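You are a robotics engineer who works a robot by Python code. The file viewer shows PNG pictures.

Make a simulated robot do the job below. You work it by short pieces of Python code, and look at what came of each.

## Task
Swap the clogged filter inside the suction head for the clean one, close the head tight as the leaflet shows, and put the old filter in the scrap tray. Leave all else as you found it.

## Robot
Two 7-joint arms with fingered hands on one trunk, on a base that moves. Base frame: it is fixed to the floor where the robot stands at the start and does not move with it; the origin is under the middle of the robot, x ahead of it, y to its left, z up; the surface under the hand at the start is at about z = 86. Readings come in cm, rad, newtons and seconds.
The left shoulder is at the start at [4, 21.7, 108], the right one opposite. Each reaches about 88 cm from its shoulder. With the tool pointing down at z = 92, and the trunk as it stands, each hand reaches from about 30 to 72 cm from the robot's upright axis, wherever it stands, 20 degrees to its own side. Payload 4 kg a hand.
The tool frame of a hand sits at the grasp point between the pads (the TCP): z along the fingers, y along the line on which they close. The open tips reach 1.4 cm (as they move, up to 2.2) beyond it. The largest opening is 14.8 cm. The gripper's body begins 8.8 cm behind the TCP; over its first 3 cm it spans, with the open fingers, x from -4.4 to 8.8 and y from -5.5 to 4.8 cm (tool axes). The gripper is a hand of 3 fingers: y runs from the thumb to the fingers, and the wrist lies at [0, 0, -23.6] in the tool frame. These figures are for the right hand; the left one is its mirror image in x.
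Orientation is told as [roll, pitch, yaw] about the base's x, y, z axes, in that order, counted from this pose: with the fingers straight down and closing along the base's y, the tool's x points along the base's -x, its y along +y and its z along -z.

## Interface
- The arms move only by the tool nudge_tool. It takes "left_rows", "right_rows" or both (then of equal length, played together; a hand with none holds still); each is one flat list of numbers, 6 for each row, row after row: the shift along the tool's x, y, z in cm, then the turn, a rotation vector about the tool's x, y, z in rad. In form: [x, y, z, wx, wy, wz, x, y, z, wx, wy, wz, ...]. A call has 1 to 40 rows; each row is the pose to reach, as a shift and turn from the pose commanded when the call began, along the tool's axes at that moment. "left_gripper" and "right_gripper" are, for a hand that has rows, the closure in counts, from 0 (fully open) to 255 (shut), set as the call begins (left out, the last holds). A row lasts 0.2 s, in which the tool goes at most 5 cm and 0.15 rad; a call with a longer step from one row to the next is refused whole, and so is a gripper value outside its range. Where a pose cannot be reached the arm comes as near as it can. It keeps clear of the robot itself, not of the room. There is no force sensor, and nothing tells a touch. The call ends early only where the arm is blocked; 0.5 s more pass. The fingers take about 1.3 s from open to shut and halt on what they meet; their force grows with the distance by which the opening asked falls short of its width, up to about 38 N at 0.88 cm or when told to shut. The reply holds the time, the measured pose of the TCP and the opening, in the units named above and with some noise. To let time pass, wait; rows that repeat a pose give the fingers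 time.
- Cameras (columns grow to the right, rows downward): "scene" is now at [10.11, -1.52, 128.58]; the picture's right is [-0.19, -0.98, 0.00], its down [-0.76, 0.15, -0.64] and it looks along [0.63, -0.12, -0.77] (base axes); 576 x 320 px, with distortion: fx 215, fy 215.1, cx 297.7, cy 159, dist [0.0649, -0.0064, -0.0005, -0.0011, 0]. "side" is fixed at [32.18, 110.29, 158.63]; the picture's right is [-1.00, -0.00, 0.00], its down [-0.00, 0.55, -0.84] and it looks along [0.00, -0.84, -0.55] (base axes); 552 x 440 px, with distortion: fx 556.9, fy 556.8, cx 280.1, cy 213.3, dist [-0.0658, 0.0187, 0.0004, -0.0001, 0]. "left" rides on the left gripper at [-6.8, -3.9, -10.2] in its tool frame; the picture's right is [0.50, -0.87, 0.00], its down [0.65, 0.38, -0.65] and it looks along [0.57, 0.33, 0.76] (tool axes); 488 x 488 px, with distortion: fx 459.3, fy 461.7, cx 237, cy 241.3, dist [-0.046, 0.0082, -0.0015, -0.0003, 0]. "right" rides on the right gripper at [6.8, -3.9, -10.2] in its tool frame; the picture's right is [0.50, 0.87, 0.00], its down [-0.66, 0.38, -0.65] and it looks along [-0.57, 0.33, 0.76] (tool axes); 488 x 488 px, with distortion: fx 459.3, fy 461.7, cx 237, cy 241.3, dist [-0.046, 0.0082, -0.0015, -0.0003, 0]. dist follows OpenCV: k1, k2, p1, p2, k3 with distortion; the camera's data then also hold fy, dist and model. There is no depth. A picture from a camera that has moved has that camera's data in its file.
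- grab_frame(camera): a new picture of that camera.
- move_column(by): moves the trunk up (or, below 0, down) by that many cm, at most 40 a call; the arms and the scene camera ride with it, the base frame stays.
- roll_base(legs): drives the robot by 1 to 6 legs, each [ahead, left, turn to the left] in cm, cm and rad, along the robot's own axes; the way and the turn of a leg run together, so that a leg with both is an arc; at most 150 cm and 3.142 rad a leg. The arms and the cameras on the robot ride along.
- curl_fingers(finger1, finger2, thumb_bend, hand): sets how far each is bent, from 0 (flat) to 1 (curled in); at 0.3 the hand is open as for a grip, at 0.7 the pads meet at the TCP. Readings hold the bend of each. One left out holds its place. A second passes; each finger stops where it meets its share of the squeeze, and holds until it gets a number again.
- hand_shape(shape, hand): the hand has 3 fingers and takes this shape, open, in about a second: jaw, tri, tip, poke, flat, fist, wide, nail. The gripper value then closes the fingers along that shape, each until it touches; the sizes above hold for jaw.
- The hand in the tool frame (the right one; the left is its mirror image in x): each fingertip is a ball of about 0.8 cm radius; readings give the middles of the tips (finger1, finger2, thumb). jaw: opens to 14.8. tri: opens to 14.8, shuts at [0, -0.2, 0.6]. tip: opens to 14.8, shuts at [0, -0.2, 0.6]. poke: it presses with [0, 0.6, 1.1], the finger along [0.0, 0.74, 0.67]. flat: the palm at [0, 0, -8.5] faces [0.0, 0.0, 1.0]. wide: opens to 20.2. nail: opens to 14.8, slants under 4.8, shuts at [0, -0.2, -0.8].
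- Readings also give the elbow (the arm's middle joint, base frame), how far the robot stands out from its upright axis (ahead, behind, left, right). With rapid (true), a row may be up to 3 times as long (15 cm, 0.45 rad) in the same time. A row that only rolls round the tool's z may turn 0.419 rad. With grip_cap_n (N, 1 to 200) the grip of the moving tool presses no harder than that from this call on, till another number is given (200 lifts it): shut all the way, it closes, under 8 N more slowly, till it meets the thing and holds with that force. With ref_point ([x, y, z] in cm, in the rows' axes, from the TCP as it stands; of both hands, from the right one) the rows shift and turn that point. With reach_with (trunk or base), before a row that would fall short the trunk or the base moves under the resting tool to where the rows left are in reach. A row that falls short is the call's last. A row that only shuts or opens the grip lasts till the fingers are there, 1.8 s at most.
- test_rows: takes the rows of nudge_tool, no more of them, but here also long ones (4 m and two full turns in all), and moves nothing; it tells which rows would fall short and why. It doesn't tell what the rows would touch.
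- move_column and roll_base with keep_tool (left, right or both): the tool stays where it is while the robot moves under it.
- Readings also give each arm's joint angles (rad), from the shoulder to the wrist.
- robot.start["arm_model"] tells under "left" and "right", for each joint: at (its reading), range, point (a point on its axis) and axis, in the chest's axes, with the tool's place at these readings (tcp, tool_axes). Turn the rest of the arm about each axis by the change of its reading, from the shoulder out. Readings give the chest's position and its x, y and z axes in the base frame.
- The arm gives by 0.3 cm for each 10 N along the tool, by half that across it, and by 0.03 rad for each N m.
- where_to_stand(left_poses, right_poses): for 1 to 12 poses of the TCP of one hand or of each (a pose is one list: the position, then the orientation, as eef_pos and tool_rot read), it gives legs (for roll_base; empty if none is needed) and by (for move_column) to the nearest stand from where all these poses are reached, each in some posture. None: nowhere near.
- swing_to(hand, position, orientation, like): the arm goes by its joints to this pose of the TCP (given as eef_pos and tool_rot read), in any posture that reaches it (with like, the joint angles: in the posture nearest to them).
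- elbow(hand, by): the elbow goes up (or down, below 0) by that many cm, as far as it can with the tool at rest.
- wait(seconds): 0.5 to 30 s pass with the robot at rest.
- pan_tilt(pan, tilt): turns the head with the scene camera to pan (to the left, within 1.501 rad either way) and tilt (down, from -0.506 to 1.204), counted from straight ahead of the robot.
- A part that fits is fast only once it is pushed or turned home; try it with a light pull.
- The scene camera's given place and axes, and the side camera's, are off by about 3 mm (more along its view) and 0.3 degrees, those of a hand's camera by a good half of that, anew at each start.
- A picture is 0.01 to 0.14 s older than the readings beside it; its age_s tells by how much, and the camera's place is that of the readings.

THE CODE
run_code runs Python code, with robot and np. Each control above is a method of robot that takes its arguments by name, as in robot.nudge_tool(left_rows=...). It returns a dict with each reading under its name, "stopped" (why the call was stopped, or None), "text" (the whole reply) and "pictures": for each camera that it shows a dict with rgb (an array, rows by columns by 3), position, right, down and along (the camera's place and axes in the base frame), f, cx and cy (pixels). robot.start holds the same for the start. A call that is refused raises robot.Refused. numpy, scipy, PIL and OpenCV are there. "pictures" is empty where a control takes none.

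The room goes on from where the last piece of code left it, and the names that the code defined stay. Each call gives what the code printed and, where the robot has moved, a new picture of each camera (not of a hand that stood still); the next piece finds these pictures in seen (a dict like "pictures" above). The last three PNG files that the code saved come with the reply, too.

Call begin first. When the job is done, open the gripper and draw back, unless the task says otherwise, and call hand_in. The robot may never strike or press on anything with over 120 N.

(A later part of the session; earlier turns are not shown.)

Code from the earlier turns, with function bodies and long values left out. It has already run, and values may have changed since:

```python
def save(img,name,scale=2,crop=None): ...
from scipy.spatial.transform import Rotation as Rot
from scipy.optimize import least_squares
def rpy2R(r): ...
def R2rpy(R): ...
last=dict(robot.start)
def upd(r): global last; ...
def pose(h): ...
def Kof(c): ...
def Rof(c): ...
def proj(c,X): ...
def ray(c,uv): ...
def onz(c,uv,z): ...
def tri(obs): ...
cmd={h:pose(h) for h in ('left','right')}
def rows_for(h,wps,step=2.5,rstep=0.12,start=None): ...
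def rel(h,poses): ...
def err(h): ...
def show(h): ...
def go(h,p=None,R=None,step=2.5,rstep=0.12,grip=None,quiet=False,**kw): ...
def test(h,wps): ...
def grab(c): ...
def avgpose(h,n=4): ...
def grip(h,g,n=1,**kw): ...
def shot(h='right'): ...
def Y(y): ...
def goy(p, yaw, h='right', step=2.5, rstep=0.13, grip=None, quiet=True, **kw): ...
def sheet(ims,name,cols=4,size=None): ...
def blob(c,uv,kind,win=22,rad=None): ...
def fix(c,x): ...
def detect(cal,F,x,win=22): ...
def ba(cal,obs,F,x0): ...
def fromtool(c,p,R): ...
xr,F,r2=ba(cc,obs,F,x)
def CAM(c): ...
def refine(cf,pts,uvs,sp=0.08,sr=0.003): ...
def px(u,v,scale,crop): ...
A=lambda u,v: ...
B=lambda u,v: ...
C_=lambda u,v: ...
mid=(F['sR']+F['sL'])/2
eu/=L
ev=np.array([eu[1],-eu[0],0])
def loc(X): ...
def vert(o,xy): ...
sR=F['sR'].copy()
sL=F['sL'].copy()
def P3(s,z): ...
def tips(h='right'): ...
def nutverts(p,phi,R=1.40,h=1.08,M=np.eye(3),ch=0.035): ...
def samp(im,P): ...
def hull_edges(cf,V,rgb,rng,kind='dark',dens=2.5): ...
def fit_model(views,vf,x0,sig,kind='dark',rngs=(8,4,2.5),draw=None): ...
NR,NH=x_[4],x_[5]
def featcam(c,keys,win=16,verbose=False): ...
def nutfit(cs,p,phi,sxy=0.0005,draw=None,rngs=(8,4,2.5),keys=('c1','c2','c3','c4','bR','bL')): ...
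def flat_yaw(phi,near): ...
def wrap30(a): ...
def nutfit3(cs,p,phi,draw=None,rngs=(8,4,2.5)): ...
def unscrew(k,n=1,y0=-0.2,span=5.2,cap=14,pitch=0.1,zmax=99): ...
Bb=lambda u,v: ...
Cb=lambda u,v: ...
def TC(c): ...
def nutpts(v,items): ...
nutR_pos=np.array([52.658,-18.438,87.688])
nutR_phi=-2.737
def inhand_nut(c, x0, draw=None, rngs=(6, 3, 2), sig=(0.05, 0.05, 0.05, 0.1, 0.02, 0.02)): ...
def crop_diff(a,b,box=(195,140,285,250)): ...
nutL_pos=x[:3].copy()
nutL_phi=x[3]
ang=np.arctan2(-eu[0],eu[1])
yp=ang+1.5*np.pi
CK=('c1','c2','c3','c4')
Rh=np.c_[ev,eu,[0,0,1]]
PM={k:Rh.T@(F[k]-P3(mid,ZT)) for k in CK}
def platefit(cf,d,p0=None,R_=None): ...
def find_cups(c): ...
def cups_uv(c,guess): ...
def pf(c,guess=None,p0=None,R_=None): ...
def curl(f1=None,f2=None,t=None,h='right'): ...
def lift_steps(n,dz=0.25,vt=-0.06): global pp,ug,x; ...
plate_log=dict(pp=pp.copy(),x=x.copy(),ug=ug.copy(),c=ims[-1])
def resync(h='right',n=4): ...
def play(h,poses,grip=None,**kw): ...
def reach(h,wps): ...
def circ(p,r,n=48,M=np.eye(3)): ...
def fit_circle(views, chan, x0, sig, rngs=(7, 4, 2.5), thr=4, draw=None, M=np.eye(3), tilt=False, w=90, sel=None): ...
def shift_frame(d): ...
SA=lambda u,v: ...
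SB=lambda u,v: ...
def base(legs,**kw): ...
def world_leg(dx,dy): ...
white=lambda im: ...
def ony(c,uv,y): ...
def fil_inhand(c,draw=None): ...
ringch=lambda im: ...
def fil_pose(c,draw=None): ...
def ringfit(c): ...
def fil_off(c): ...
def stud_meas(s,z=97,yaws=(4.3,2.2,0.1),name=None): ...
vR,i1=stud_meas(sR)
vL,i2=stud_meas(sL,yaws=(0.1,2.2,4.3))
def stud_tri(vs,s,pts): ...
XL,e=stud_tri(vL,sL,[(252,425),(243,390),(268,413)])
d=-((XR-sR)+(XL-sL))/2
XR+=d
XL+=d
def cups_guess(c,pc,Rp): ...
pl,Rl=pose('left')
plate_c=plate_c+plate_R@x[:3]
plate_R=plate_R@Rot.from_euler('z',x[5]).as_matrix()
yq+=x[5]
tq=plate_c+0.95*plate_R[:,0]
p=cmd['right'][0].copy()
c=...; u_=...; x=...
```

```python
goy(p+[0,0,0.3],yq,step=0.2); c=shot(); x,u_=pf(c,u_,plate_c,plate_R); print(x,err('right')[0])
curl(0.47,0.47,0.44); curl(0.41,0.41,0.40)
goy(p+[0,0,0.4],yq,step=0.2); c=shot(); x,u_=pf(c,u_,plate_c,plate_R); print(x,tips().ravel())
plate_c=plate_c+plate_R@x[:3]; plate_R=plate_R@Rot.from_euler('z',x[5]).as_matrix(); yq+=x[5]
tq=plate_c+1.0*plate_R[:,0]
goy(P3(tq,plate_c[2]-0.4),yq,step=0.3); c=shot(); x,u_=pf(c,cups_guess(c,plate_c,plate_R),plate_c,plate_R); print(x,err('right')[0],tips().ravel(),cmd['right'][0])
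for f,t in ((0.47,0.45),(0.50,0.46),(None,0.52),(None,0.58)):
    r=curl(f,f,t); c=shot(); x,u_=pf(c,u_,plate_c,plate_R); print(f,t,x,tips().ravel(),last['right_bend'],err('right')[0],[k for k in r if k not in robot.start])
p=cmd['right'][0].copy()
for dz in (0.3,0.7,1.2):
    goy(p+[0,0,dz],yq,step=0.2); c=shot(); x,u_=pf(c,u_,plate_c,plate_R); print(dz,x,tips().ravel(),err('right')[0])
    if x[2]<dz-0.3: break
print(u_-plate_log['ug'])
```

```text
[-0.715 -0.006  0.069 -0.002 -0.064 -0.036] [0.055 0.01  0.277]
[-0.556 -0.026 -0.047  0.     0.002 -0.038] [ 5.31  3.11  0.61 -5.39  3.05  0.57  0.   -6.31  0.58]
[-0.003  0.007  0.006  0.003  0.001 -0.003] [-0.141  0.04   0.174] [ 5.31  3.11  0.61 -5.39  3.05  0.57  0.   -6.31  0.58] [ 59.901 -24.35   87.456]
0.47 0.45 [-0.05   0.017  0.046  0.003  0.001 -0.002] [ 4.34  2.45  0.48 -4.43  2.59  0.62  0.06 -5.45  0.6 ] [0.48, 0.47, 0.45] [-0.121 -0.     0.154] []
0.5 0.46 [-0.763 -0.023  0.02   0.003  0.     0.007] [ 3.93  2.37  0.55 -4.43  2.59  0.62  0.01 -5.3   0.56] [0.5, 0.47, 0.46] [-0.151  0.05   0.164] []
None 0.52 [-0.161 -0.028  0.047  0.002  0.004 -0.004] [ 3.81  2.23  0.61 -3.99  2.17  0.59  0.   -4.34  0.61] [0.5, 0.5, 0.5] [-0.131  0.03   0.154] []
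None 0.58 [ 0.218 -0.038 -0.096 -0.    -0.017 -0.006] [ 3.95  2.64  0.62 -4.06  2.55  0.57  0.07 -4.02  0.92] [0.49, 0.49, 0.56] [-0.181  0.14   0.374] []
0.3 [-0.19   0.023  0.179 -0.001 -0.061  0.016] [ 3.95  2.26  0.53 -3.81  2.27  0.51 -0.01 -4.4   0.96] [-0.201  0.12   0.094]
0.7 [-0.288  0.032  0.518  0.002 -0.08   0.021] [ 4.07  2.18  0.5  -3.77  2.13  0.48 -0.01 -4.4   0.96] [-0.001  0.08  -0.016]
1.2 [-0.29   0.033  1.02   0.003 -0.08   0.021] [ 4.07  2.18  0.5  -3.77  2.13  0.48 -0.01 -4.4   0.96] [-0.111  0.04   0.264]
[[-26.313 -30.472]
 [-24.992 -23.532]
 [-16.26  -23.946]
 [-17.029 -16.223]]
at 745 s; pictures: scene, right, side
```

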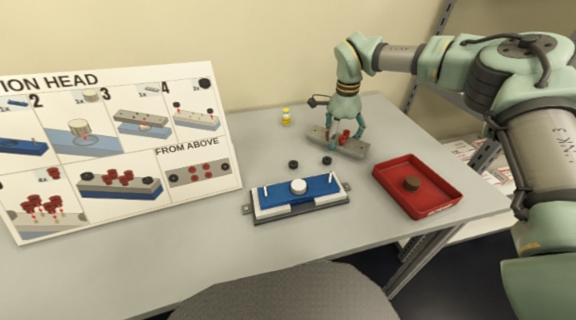

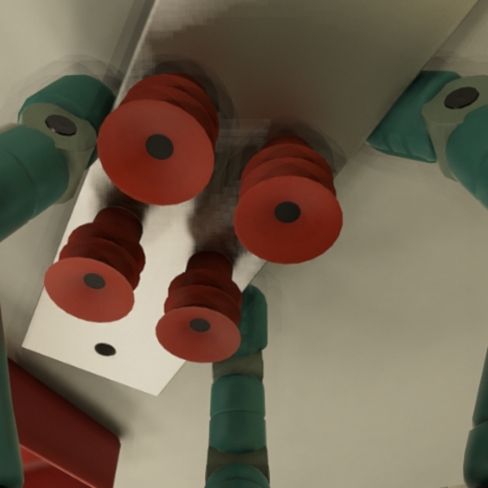

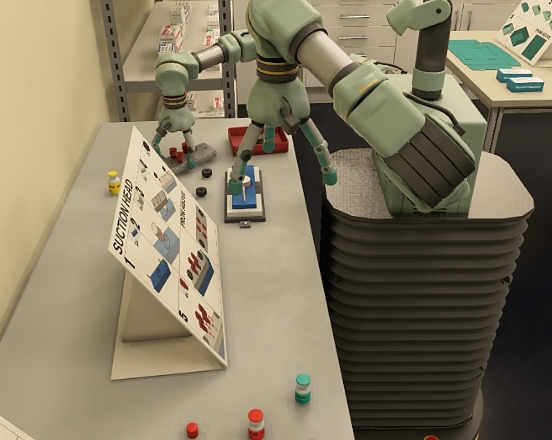

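```python
def plate_in_hand(c,u_prev):
    u=cups_uv(c,u_prev); cf=fix(fromtool(c,np.zeros(3),np.eye(3)),xr)
    Rn=Y(yp).T@Rh; x,e=platefit(cf,dict(zip(CK,u)),np.array([0,-1,-0.4]),Rn)
    return np.array([0,-1,-0.4])+Rn@x[:3],Rn@Rot.from_rotvec(x[3:]).as_matrix(),u,x
def hand_for(pc,Rp,php,Rhp):
    R=Rp@Rhp.T; return pc-R@php,R
upd(robot.wait(seconds=3)); c=shot(); php,Rhp,u2,x=plate_in_hand(c,u_); print((u2-u_).ravel(),php,x)
p,R=hand_for(plate_c+[0,0,2.0],plate_R,php,Rhp); go('right',p,R,step=0.3,rstep=0.02)
c=shot(); php,Rhp,u3,x=plate_in_hand(c,u2); print((u3-u2).ravel(),php,x,tips().ravel())
if np.abs(u3-u2).max()<5:
    p,R=hand_for(P3(plate_c,98.7),plate_R,php,Rhp); go('right',p,R,step=0.7)
    p,R=hand_for(np.array([50,-15,98.7]),plate_R,php,Rhp); go('right',p,R,step=0.8)
    c=shot(); php,Rhp,u4,x=plate_in_hand(c,u3); print((u4-u3).ravel(),php,x,tips().ravel(),last['right_joint angles'])
    p,R=hand_for(P3(mid,98.7),Rh,php,Rhp); print(reach('right',[(p,R),(p-[0,0,7],R)]))
```

```text
[-0.011 -0.005  0.021 -0.014  0.009  0.001 -0.007  0.014] [ 0.037 -1.289 -0.221] [-0.289  0.037 -0.179 -0.    -0.079  0.021]
right pos [ 60.08 -24.51  89.79] rot [-0.078 -0.002 -2.382] gap 6.18 err [0.038 0.075 0.257] [-0.001 -0.003  0.003] t 749.1
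[ 0.081 -0.038 -0.024 -0.039  0.116 -0.053  0.04  -0.019] [ 0.033 -1.285 -0.215] [-0.285  0.033 -0.185 -0.001 -0.08   0.022] [ 4.07  2.18  0.5  -3.77  2.13  0.48 -0.01 -4.4   0.96]
right pos [ 59.94 -24.67  98.63] rot [-0.078 -0.004 -2.38 ] gap 6.18 err [-0.102 -0.091  0.248] [-0.003 -0.001  0.005] t 752.4
right pos [ 50.72 -16.07  98.38] rot [-0.076 -0.004 -2.38 ] gap 6.18 err [-0.123 -0.128 -0.002] [-0.004 -0.003  0.005] t 756.2
[-0.067 -0.561 -0.118 -0.384 -0.07  -0.679 -0.07  -0.621] [ 0.044 -1.29  -0.206] [-0.29   0.044 -0.194  0.001 -0.081  0.021] [ 4.07  2.18  0.5  -3.77  2.13  0.48 -0.01 -4.4   0.96] [2.044, 0.55, -1.871, 1.567, -1.681, 1.843, -1.972]
True
at 756 s; pictures: scene, right, side
```

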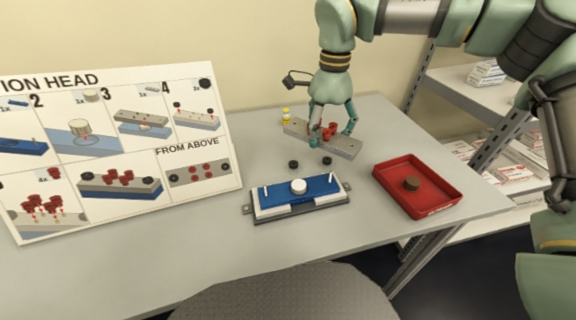

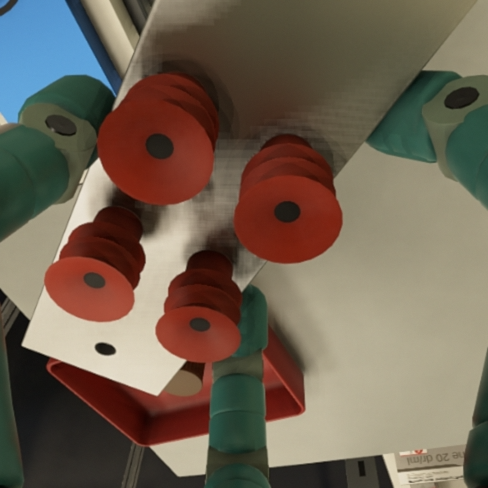

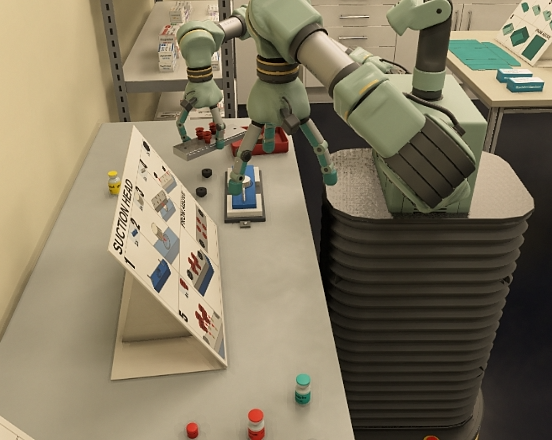

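```python
ML=np.array([[0.5,-0.866,0],[0.654,0.378,-0.654],[0.566,0.327,0.757]]); u__,s__,v__=np.linalg.svd(ML); ML=u__@v__
def left_look(cam,target,up_deg=5):
    cam=np.array(cam,float); a=np.array(target)-cam; az=np.arctan2(a[1],a[0]); el=np.arctan2(a[2],np.hypot(a[0],a[1]))+np.radians(up_deg)
    al=np.array([np.cos(el)*np.cos(az),np.cos(el)*np.sin(az),np.sin(el)]); dn=np.array([-np.sin(el)*np.cos(az),-np.sin(el)*np.sin(az),np.cos(el)]); rt=np.cross(dn,al)
    R=np.array([rt,dn,al]).T@ML; return cam-R@np.array([-6.8,-3.9,-10.2]),R
resync('left',2)
pl,Rl=left_look([36,25,101],[41.3,-0.2,93.5]); print(pl,R2rpy(Rl),Rl[:,2])
wps=[(pl+[-2,6,10],Rl),(pl,Rl)]
if reach('left',wps):
    r=play('left',rows_for('left',wps,1.5,0.08),grip=90); show('left'); print(last['left_elbow'],last['left_joint angles'])
    cl=grab('left'); save(cl['rgb'][::-1,::-1],'a.png',2.5)
```

```text
resync [ 32.75  34.01 116.99] [0.004 0.005 2.294] [0. 0. 0.]
[38.586 12.819 97.77 ] [0.372 0.561 2.41 ] [ 0.126 -0.601 -0.789]
left pos [38.58 12.8  97.73] rot [0.374 0.563 2.407] gap 9.5 err [-0.006 -0.019 -0.04 ] [-0.003 -0.    -0.004] t 762.3
[23.55, 52.2, 112.67] [1.803, 1.063, -1.524, 2.292, -1.567, 1.201, 1.625]
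at 762 s; pictures: scene, left, side, a.png
```

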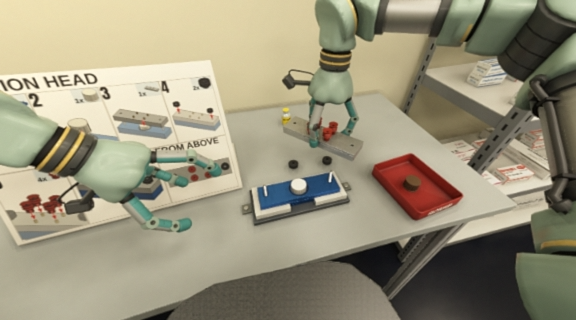

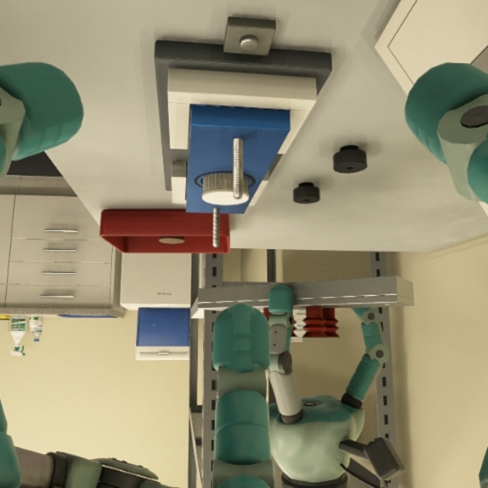

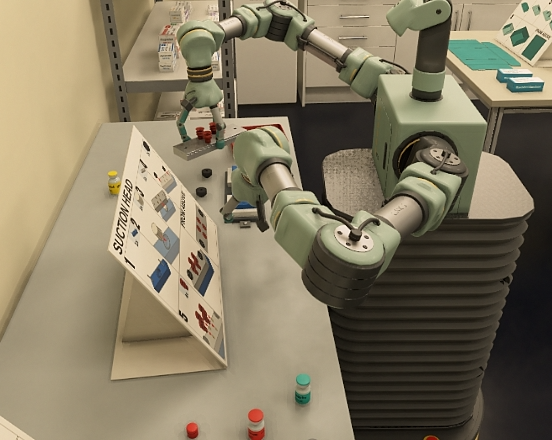

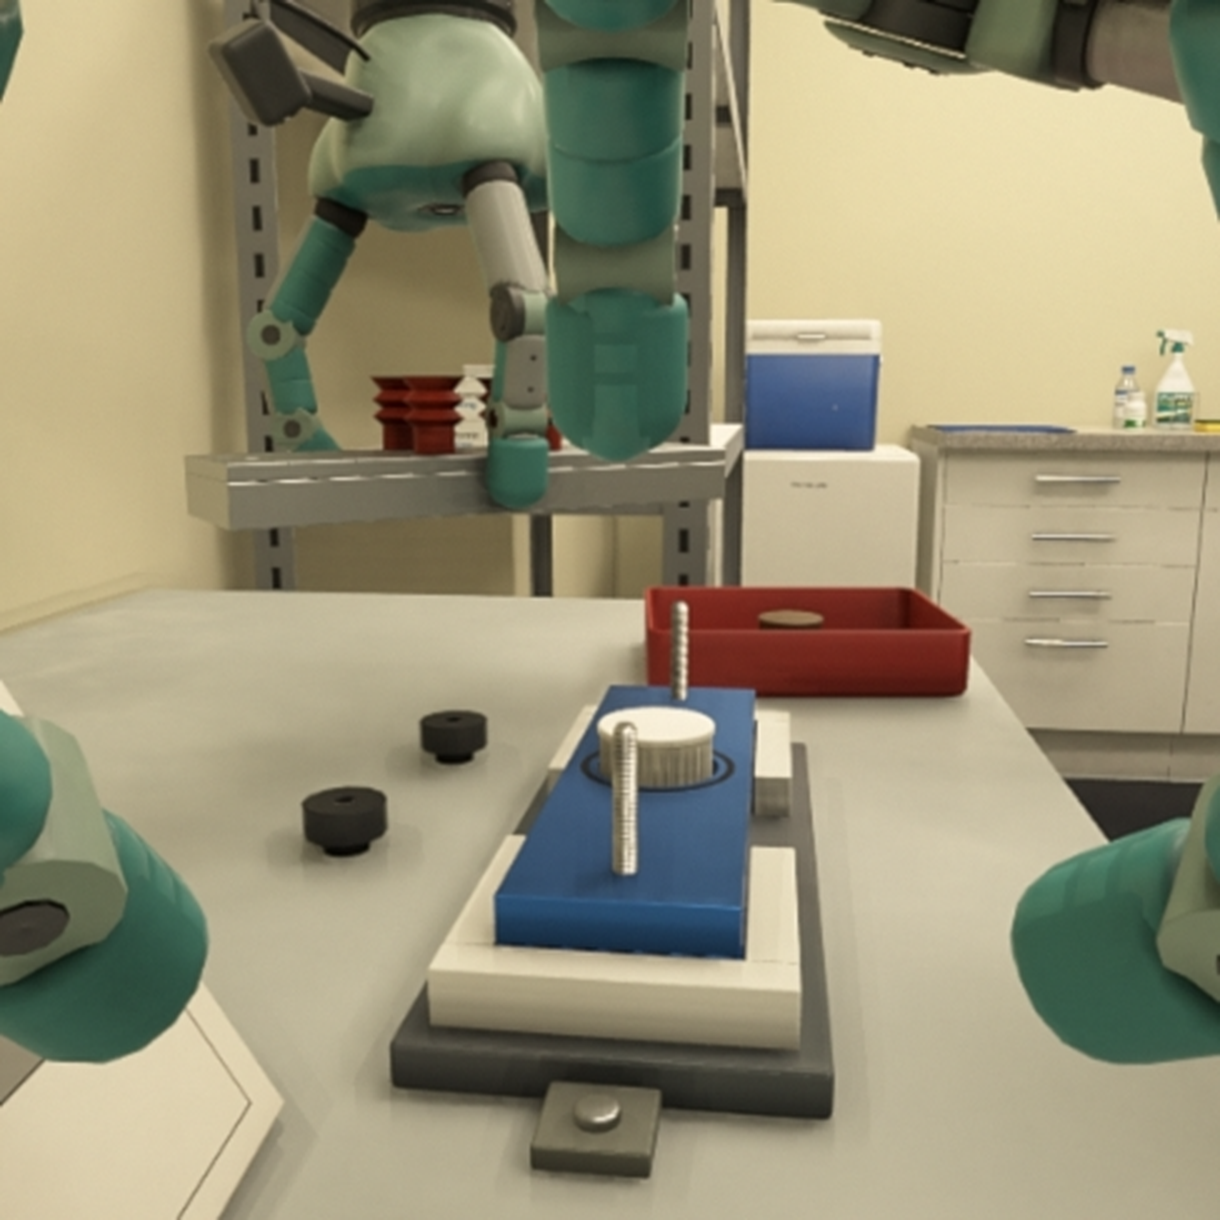

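```python
cl0=cl
Rh2=Rot.from_euler('z',0.001).as_matrix()@Rh
p,R=hand_for(P3(mid,98.7)+[3,-2,0],Rh2,php,Rhp); go('right',p,R,step=0.7,rstep=0.05)
p,R=hand_for(P3(mid,96.3),Rh2,php,Rhp); go('right',p+[0,0,1.5],R,step=0.5); go('right',p,R,step=0.3)
c=shot(); php,Rhp,u5,x=plate_in_hand(c,u4); print((u5-u4).ravel(),php,x)
cl=grab('left')
def flipcrop(c,box,scale,name):
    save(c['rgb'][::-1,::-1],name,scale,box)
flipcrop(cl,(150,180,350,420),6,'a.png'); flipcrop(cl0,(150,220,350,480),6,'b.png')
```

```text
right pos [46.01 -9.88 98.45] rot [-0.079 -0.007 -1.518] gap 6.18 err [-0.112  0.037  0.059] [-0.005 -0.002 -0.001] t 766.4
right pos [42.95 -7.79 97.67] rot [-0.079 -0.009 -1.52 ] gap 6.18 err [-0.172  0.127  0.179] [-0.007 -0.002 -0.003] t 768.6
right pos [43.08 -7.86 96.2 ] rot [-0.079 -0.009 -1.52 ] gap 6.18 err [-0.042  0.057  0.209] [-0.007 -0.002 -0.003] t 769.9
[ 0.057 -0.104 -0.144 -0.287 -0.085 -0.313 -0.137 -0.18 ] [ 0.038 -1.292 -0.194] [-0.292  0.038 -0.206  0.001 -0.08   0.02 ]
at 770 s; pictures: scene, right, side, a.png, b.png
```

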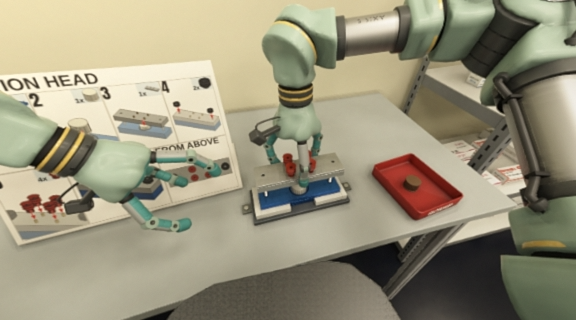

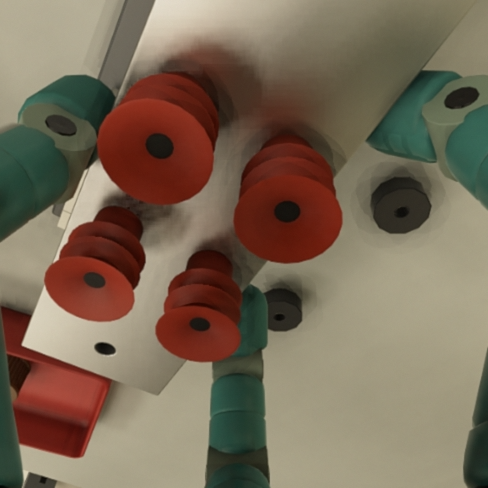

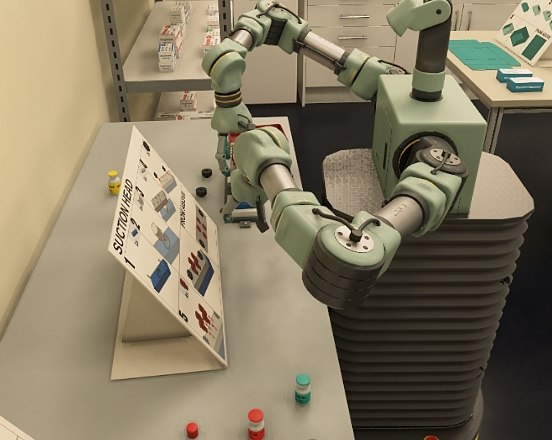

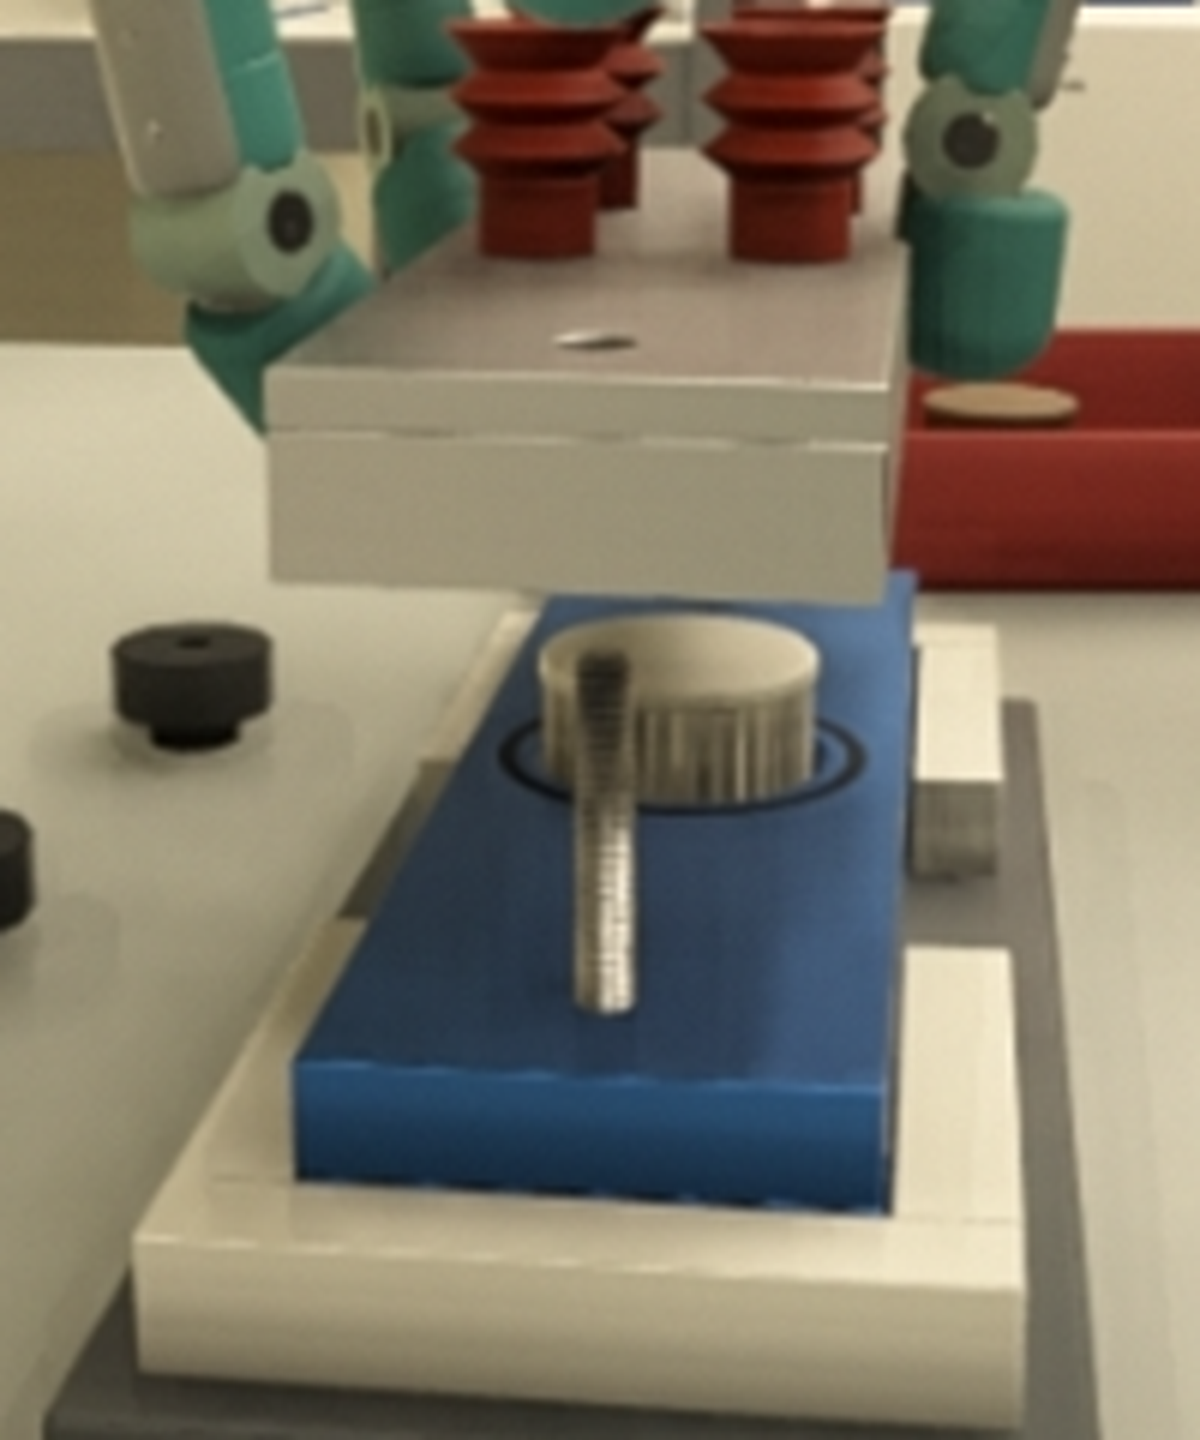

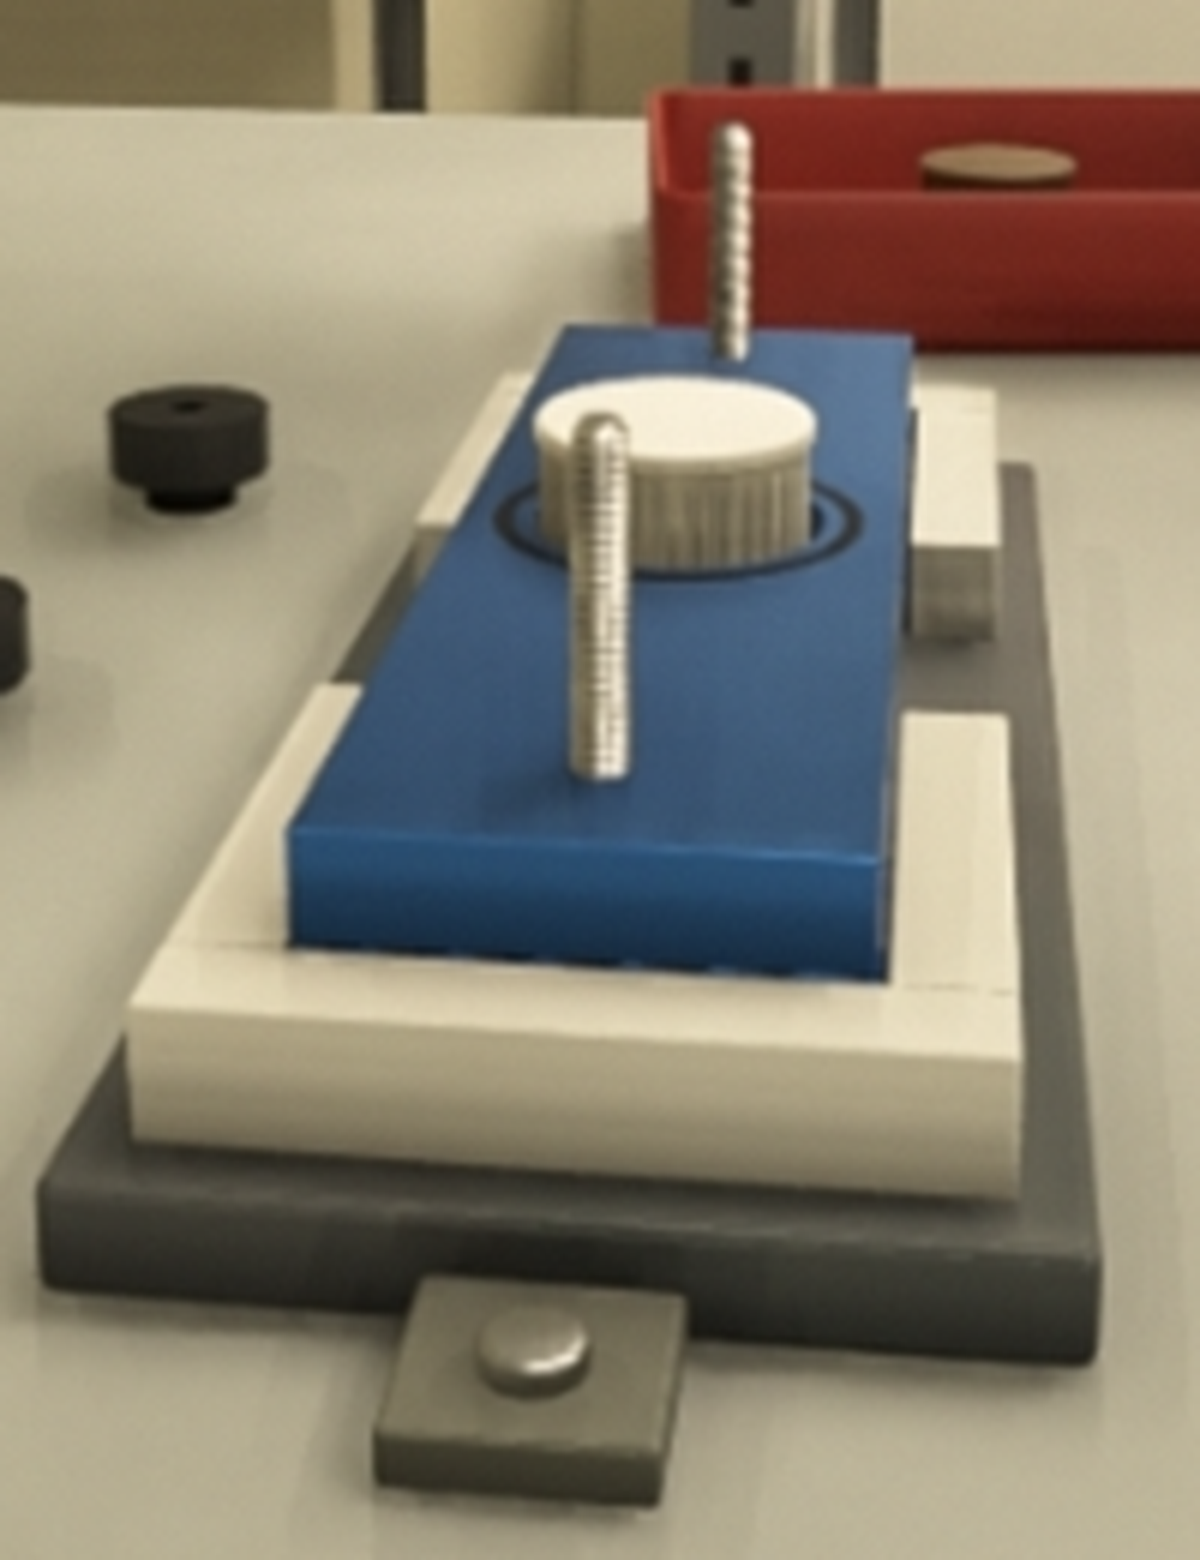

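```python
def fpx(u,v,box,scale): return 487-px(u,v,scale,box)
def HW(v,u,z): return P3(mid,0)+v*ev+u*eu+[0,0,z]
box=(150,180)
pts=np.array([HW(2.73,9.47,89.72),HW(-2.73,9.47,89.72),HW(-2.73,-9.47,89.72),HW(0,7.79,89.72),HW(0,7.79,93.35),HW(0,0,89.74),HW(0,0,91.03)])
uvs=np.array([fpx(*p,box,6) for p in [(293,1060),(884,1089),(917,572),(606,1006),(603,652),(682,760),(679,661)]])
cfl=refine(cl,pts,uvs,0.3,0.008); print(proj(cfl,pts)-uvs,cfl['position'])
ppts=np.array([[2.73,9.47,0],[-2.73,9.47,0],[2.73,9.47,-2],[-2.73,9.47,-2],[0,7.79,0],[1.45,2.1,0],[-1.45,2.1,0]])
puv=np.array([fpx(*p,box,6) for p in [(266,368),(888,385),(271,581),(884,606),(595,341),(538,251),(790,256)]])
f=lambda v:np.r_[(proj(cfl,ppts@(Rh@Rot.from_rotvec(v[3:]).as_matrix()).T+P3(mid,96.3)+Rh@v[:3])-puv).ravel()/0.3,v[:3]/0.2,v[3:]/0.01]
s=least_squares(f,np.zeros(6)); print(s.x,s.fun[:14]*0.3)
print('left hole bottom',(Rot.from_rotvec(s.x[3:]).apply([0,7.79,-2])+s.x[:3]-[0,7.79,-2]),'right',(Rot.from_rotvec(s.x[3:]).apply([0,-7.79,-2])+s.x[:3]-[0,-7.79,-2]))
for cc_ in (plate_log['c'],c):
    a=fit_model([CAM(cc_)],lambda v:nutverts(v[:3],v[3],NR,NH),[*nutL_pos,nutL_phi],[.5,.5,.0005,.3],rngs=(8,4,2.5)); 
    b=fit_model([CAM(cc_)],lambda v:nutverts(v[:3],v[3],NR,NH),[*nutR_pos,nutR_phi],[.5,.5,.0005,.3],rngs=(8,4,2.5)); print(a,b)
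```

```text
[[-0.489 -0.704]
 [ 0.833 -0.404]
 [ 0.581 -0.672]
 [-0.029  0.083]
 [ 0.01   0.572]
 [-0.241  0.56 ]
 [-0.687  0.595]] [ 36.124  24.879 100.621]
[-0.021  0.233  0.131 -0.007 -0.012 -0.002] [-0.234  0.414  0.242  0.476 -0.17  -0.689  0.441 -0.302 -0.422  0.105  0.269  0.019 -0.131 -0.056]
left hole bottom [0.02  0.218 0.076] right [-0.012  0.219  0.187]
(array([52.551, -8.612, 87.731,  0.918]), 61, 0.2538134179390875) (array([ 52.65 , -18.601,  87.688,  -2.756]), 27, 0.20041922548892022)
(array([52.435, -8.512, 87.731,  0.899]), 68, 0.23133945678428852) (array([ 52.182, -18.228,  87.688,  -2.748]), 36, 0.11713970860293241)
at 770 s; pictures: none, as the robot has not moved
```

```python
off=np.array([-0.03,0.0]); ug=u5.copy(); ims=[]; imr=[]
def plate_down(zs):
    global ug
    for z in zs:
        p,R=hand_for(HW(off[0],off[1],z),Rh2,php,Rhp); go('right',p,R,step=0.1,quiet=True)
        c=shot(); a,b,ug,x=plate_in_hand(c,ug); cl=grab('left')
        ims.append(cl['rgb'][::-1,::-1][200:380,160:340]); imr.append(c['rgb'][270:420,20:170])
        d=Rot.from_matrix(Rhp.T@b).as_rotvec(); e=err('right')[0]
        print(z,'shift',Rhp.T@(a-php),'rot',d,'err',e)
        if np.abs(d).max()>0.012 or e[2]>0.45: print('halt'); break
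plate_down([95.7,95.4,95.2,95.0,94.8,94.6,94.3,94.0])
sheet(ims,'a.png',4,(480,480))
```

```text
95.7 shift [-0.    -0.001 -0.001] rot [-0.  0. -0.] err [-0.075 -0.008  0.097]
95.4 shift [-0.001 -0.002 -0.003] rot [-0.  0. -0.] err [-0.055 -0.038  0.067]
95.2 shift [ 0.    -0.001 -0.002] rot [-0.  0. -0.] err [-0.045 -0.098  0.107]
95.0 shift [-0.    -0.    -0.001] rot [-0.  0. -0.] err [-0.125  0.042  0.207]
94.8 shift [-0.    -0.001 -0.002] rot [0. 0. 0.] err [-0.095 -0.078  0.137]
94.6 shift [-0.    -0.    -0.002] rot [-0.  0. -0.] err [-0.065  0.042  0.187]
94.3 shift [-0.001  0.    -0.002] rot [-0. -0.  0.] err [-0.235  0.032  0.227]
94.0 shift [-0.002  0.001 -0.001] rot [-0.  0.  0.] err [-0.195 -0.108  0.217]
at 777 s; pictures: scene, right, side, a.png
```

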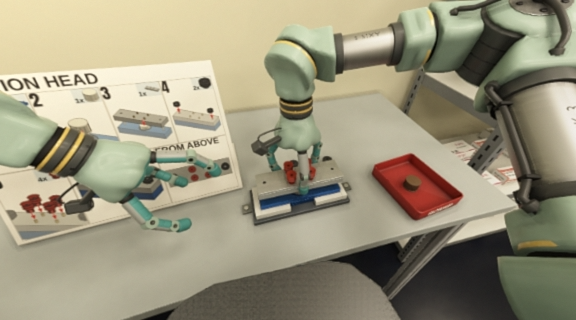

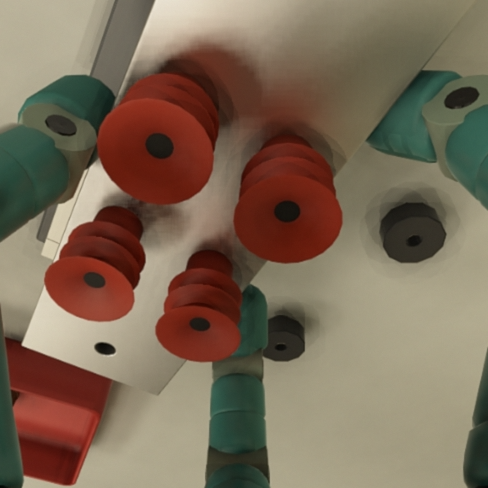

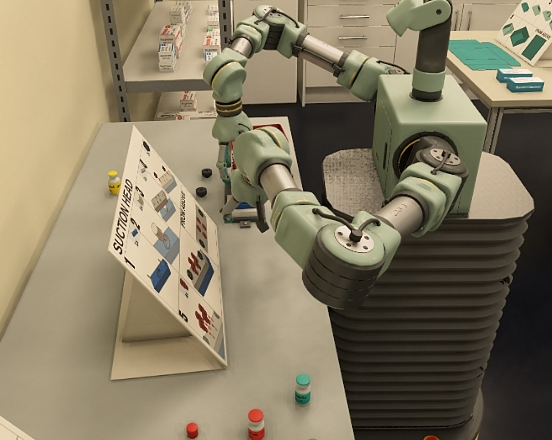

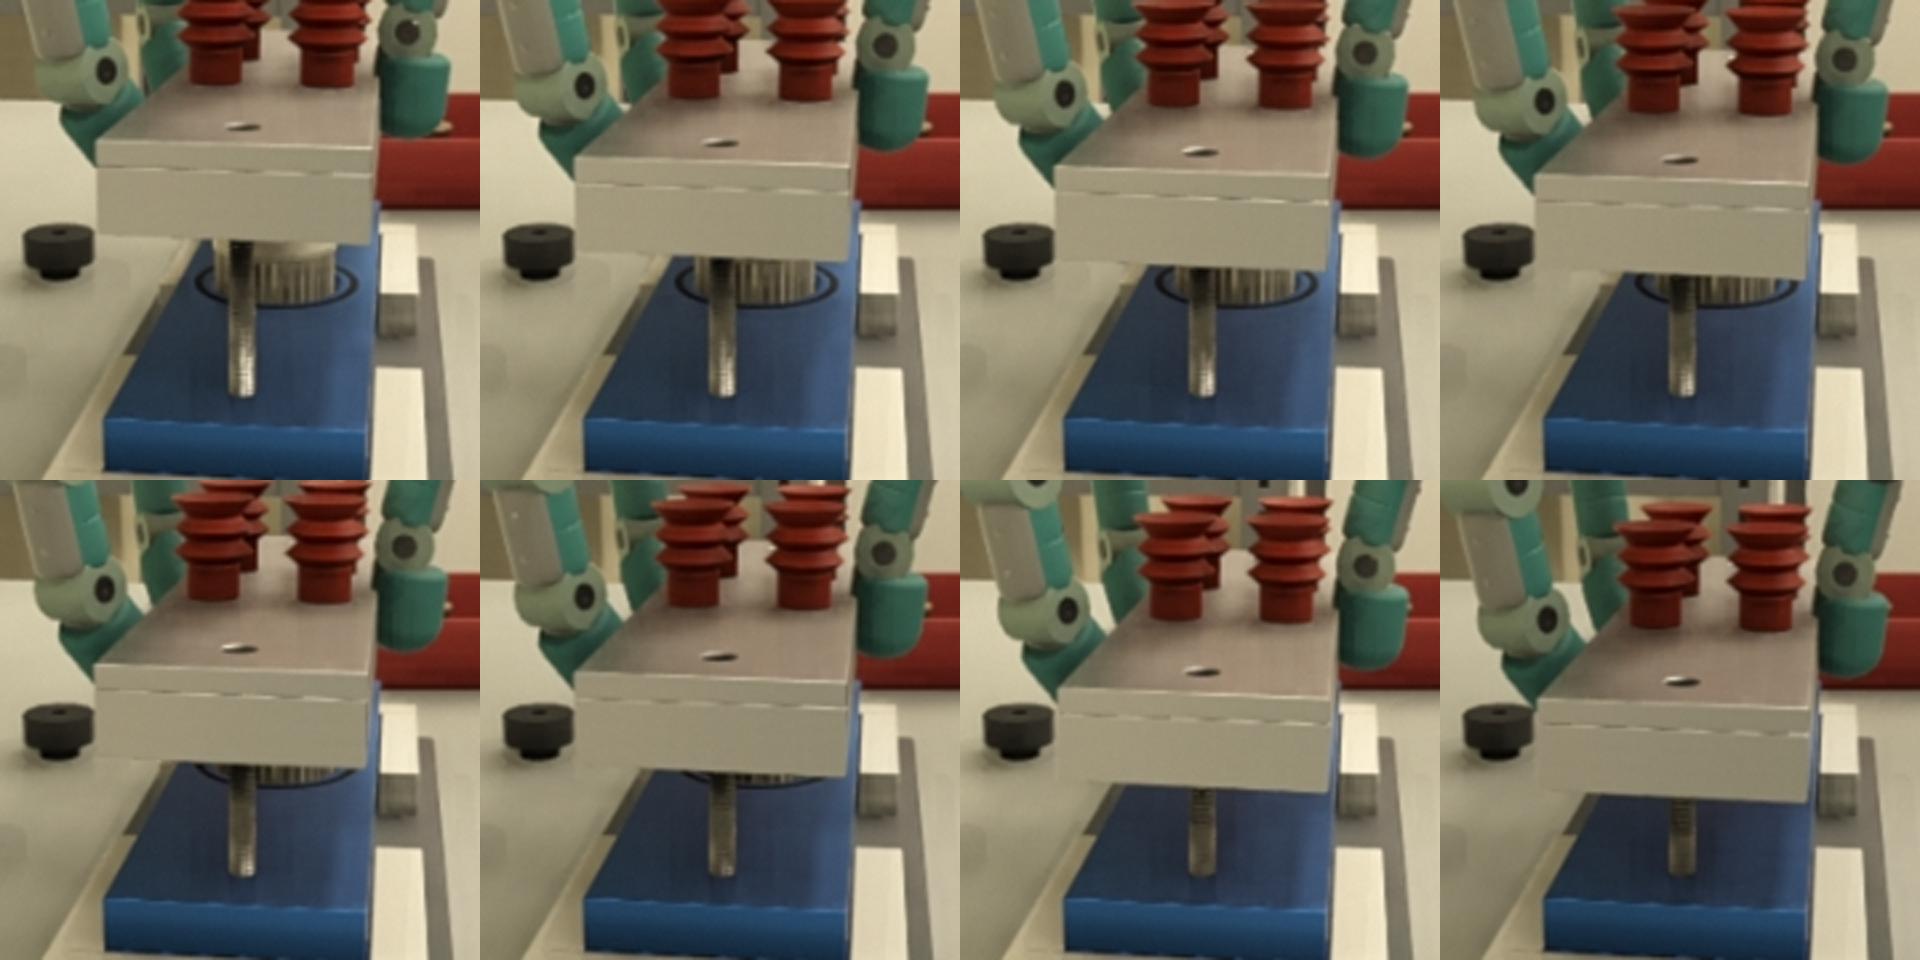

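```python
ims=[];imr=[]
plate_down([93.5,93.1,92.9,92.6,92.2,91.85,91.65,91.5])
sheet(ims,'a.png',4,(480,480)); sheet(imr,'b.png',4,(450,450))
```

```text
93.5 shift [-0.    -0.    -0.002] rot [-0. -0.  0.] err [-0.125  0.062  0.127]
93.1 shift [-0.001 -0.    -0.002] rot [-0.  0.  0.] err [-0.115 -0.148  0.217]
92.9 shift [-0.001 -0.    -0.003] rot [-0. -0.  0.] err [-0.135 -0.138  0.087]
92.6 shift [-0.001 -0.001 -0.004] rot [-0. -0.  0.] err [-0.195  0.022  0.197]
92.2 shift [-0.    -0.002 -0.005] rot [-0. -0.  0.] err [-0.105 -0.098 -0.003]
91.85 shift [-0.001 -0.001 -0.004] rot [-0. -0.  0.] err [-0.025  0.132  0.097]
91.65 shift [ 0.003 -0.003  0.01 ] rot [0.001 0.003 0.   ] err [-0.145  0.042  0.197]
91.5 shift [ 0.001 -0.002  0.03 ] rot [0.001 0.003 0.   ] err [-0.145  0.042  0.327]
at 785 s; pictures: scene, right, side, a.png, b.png
```

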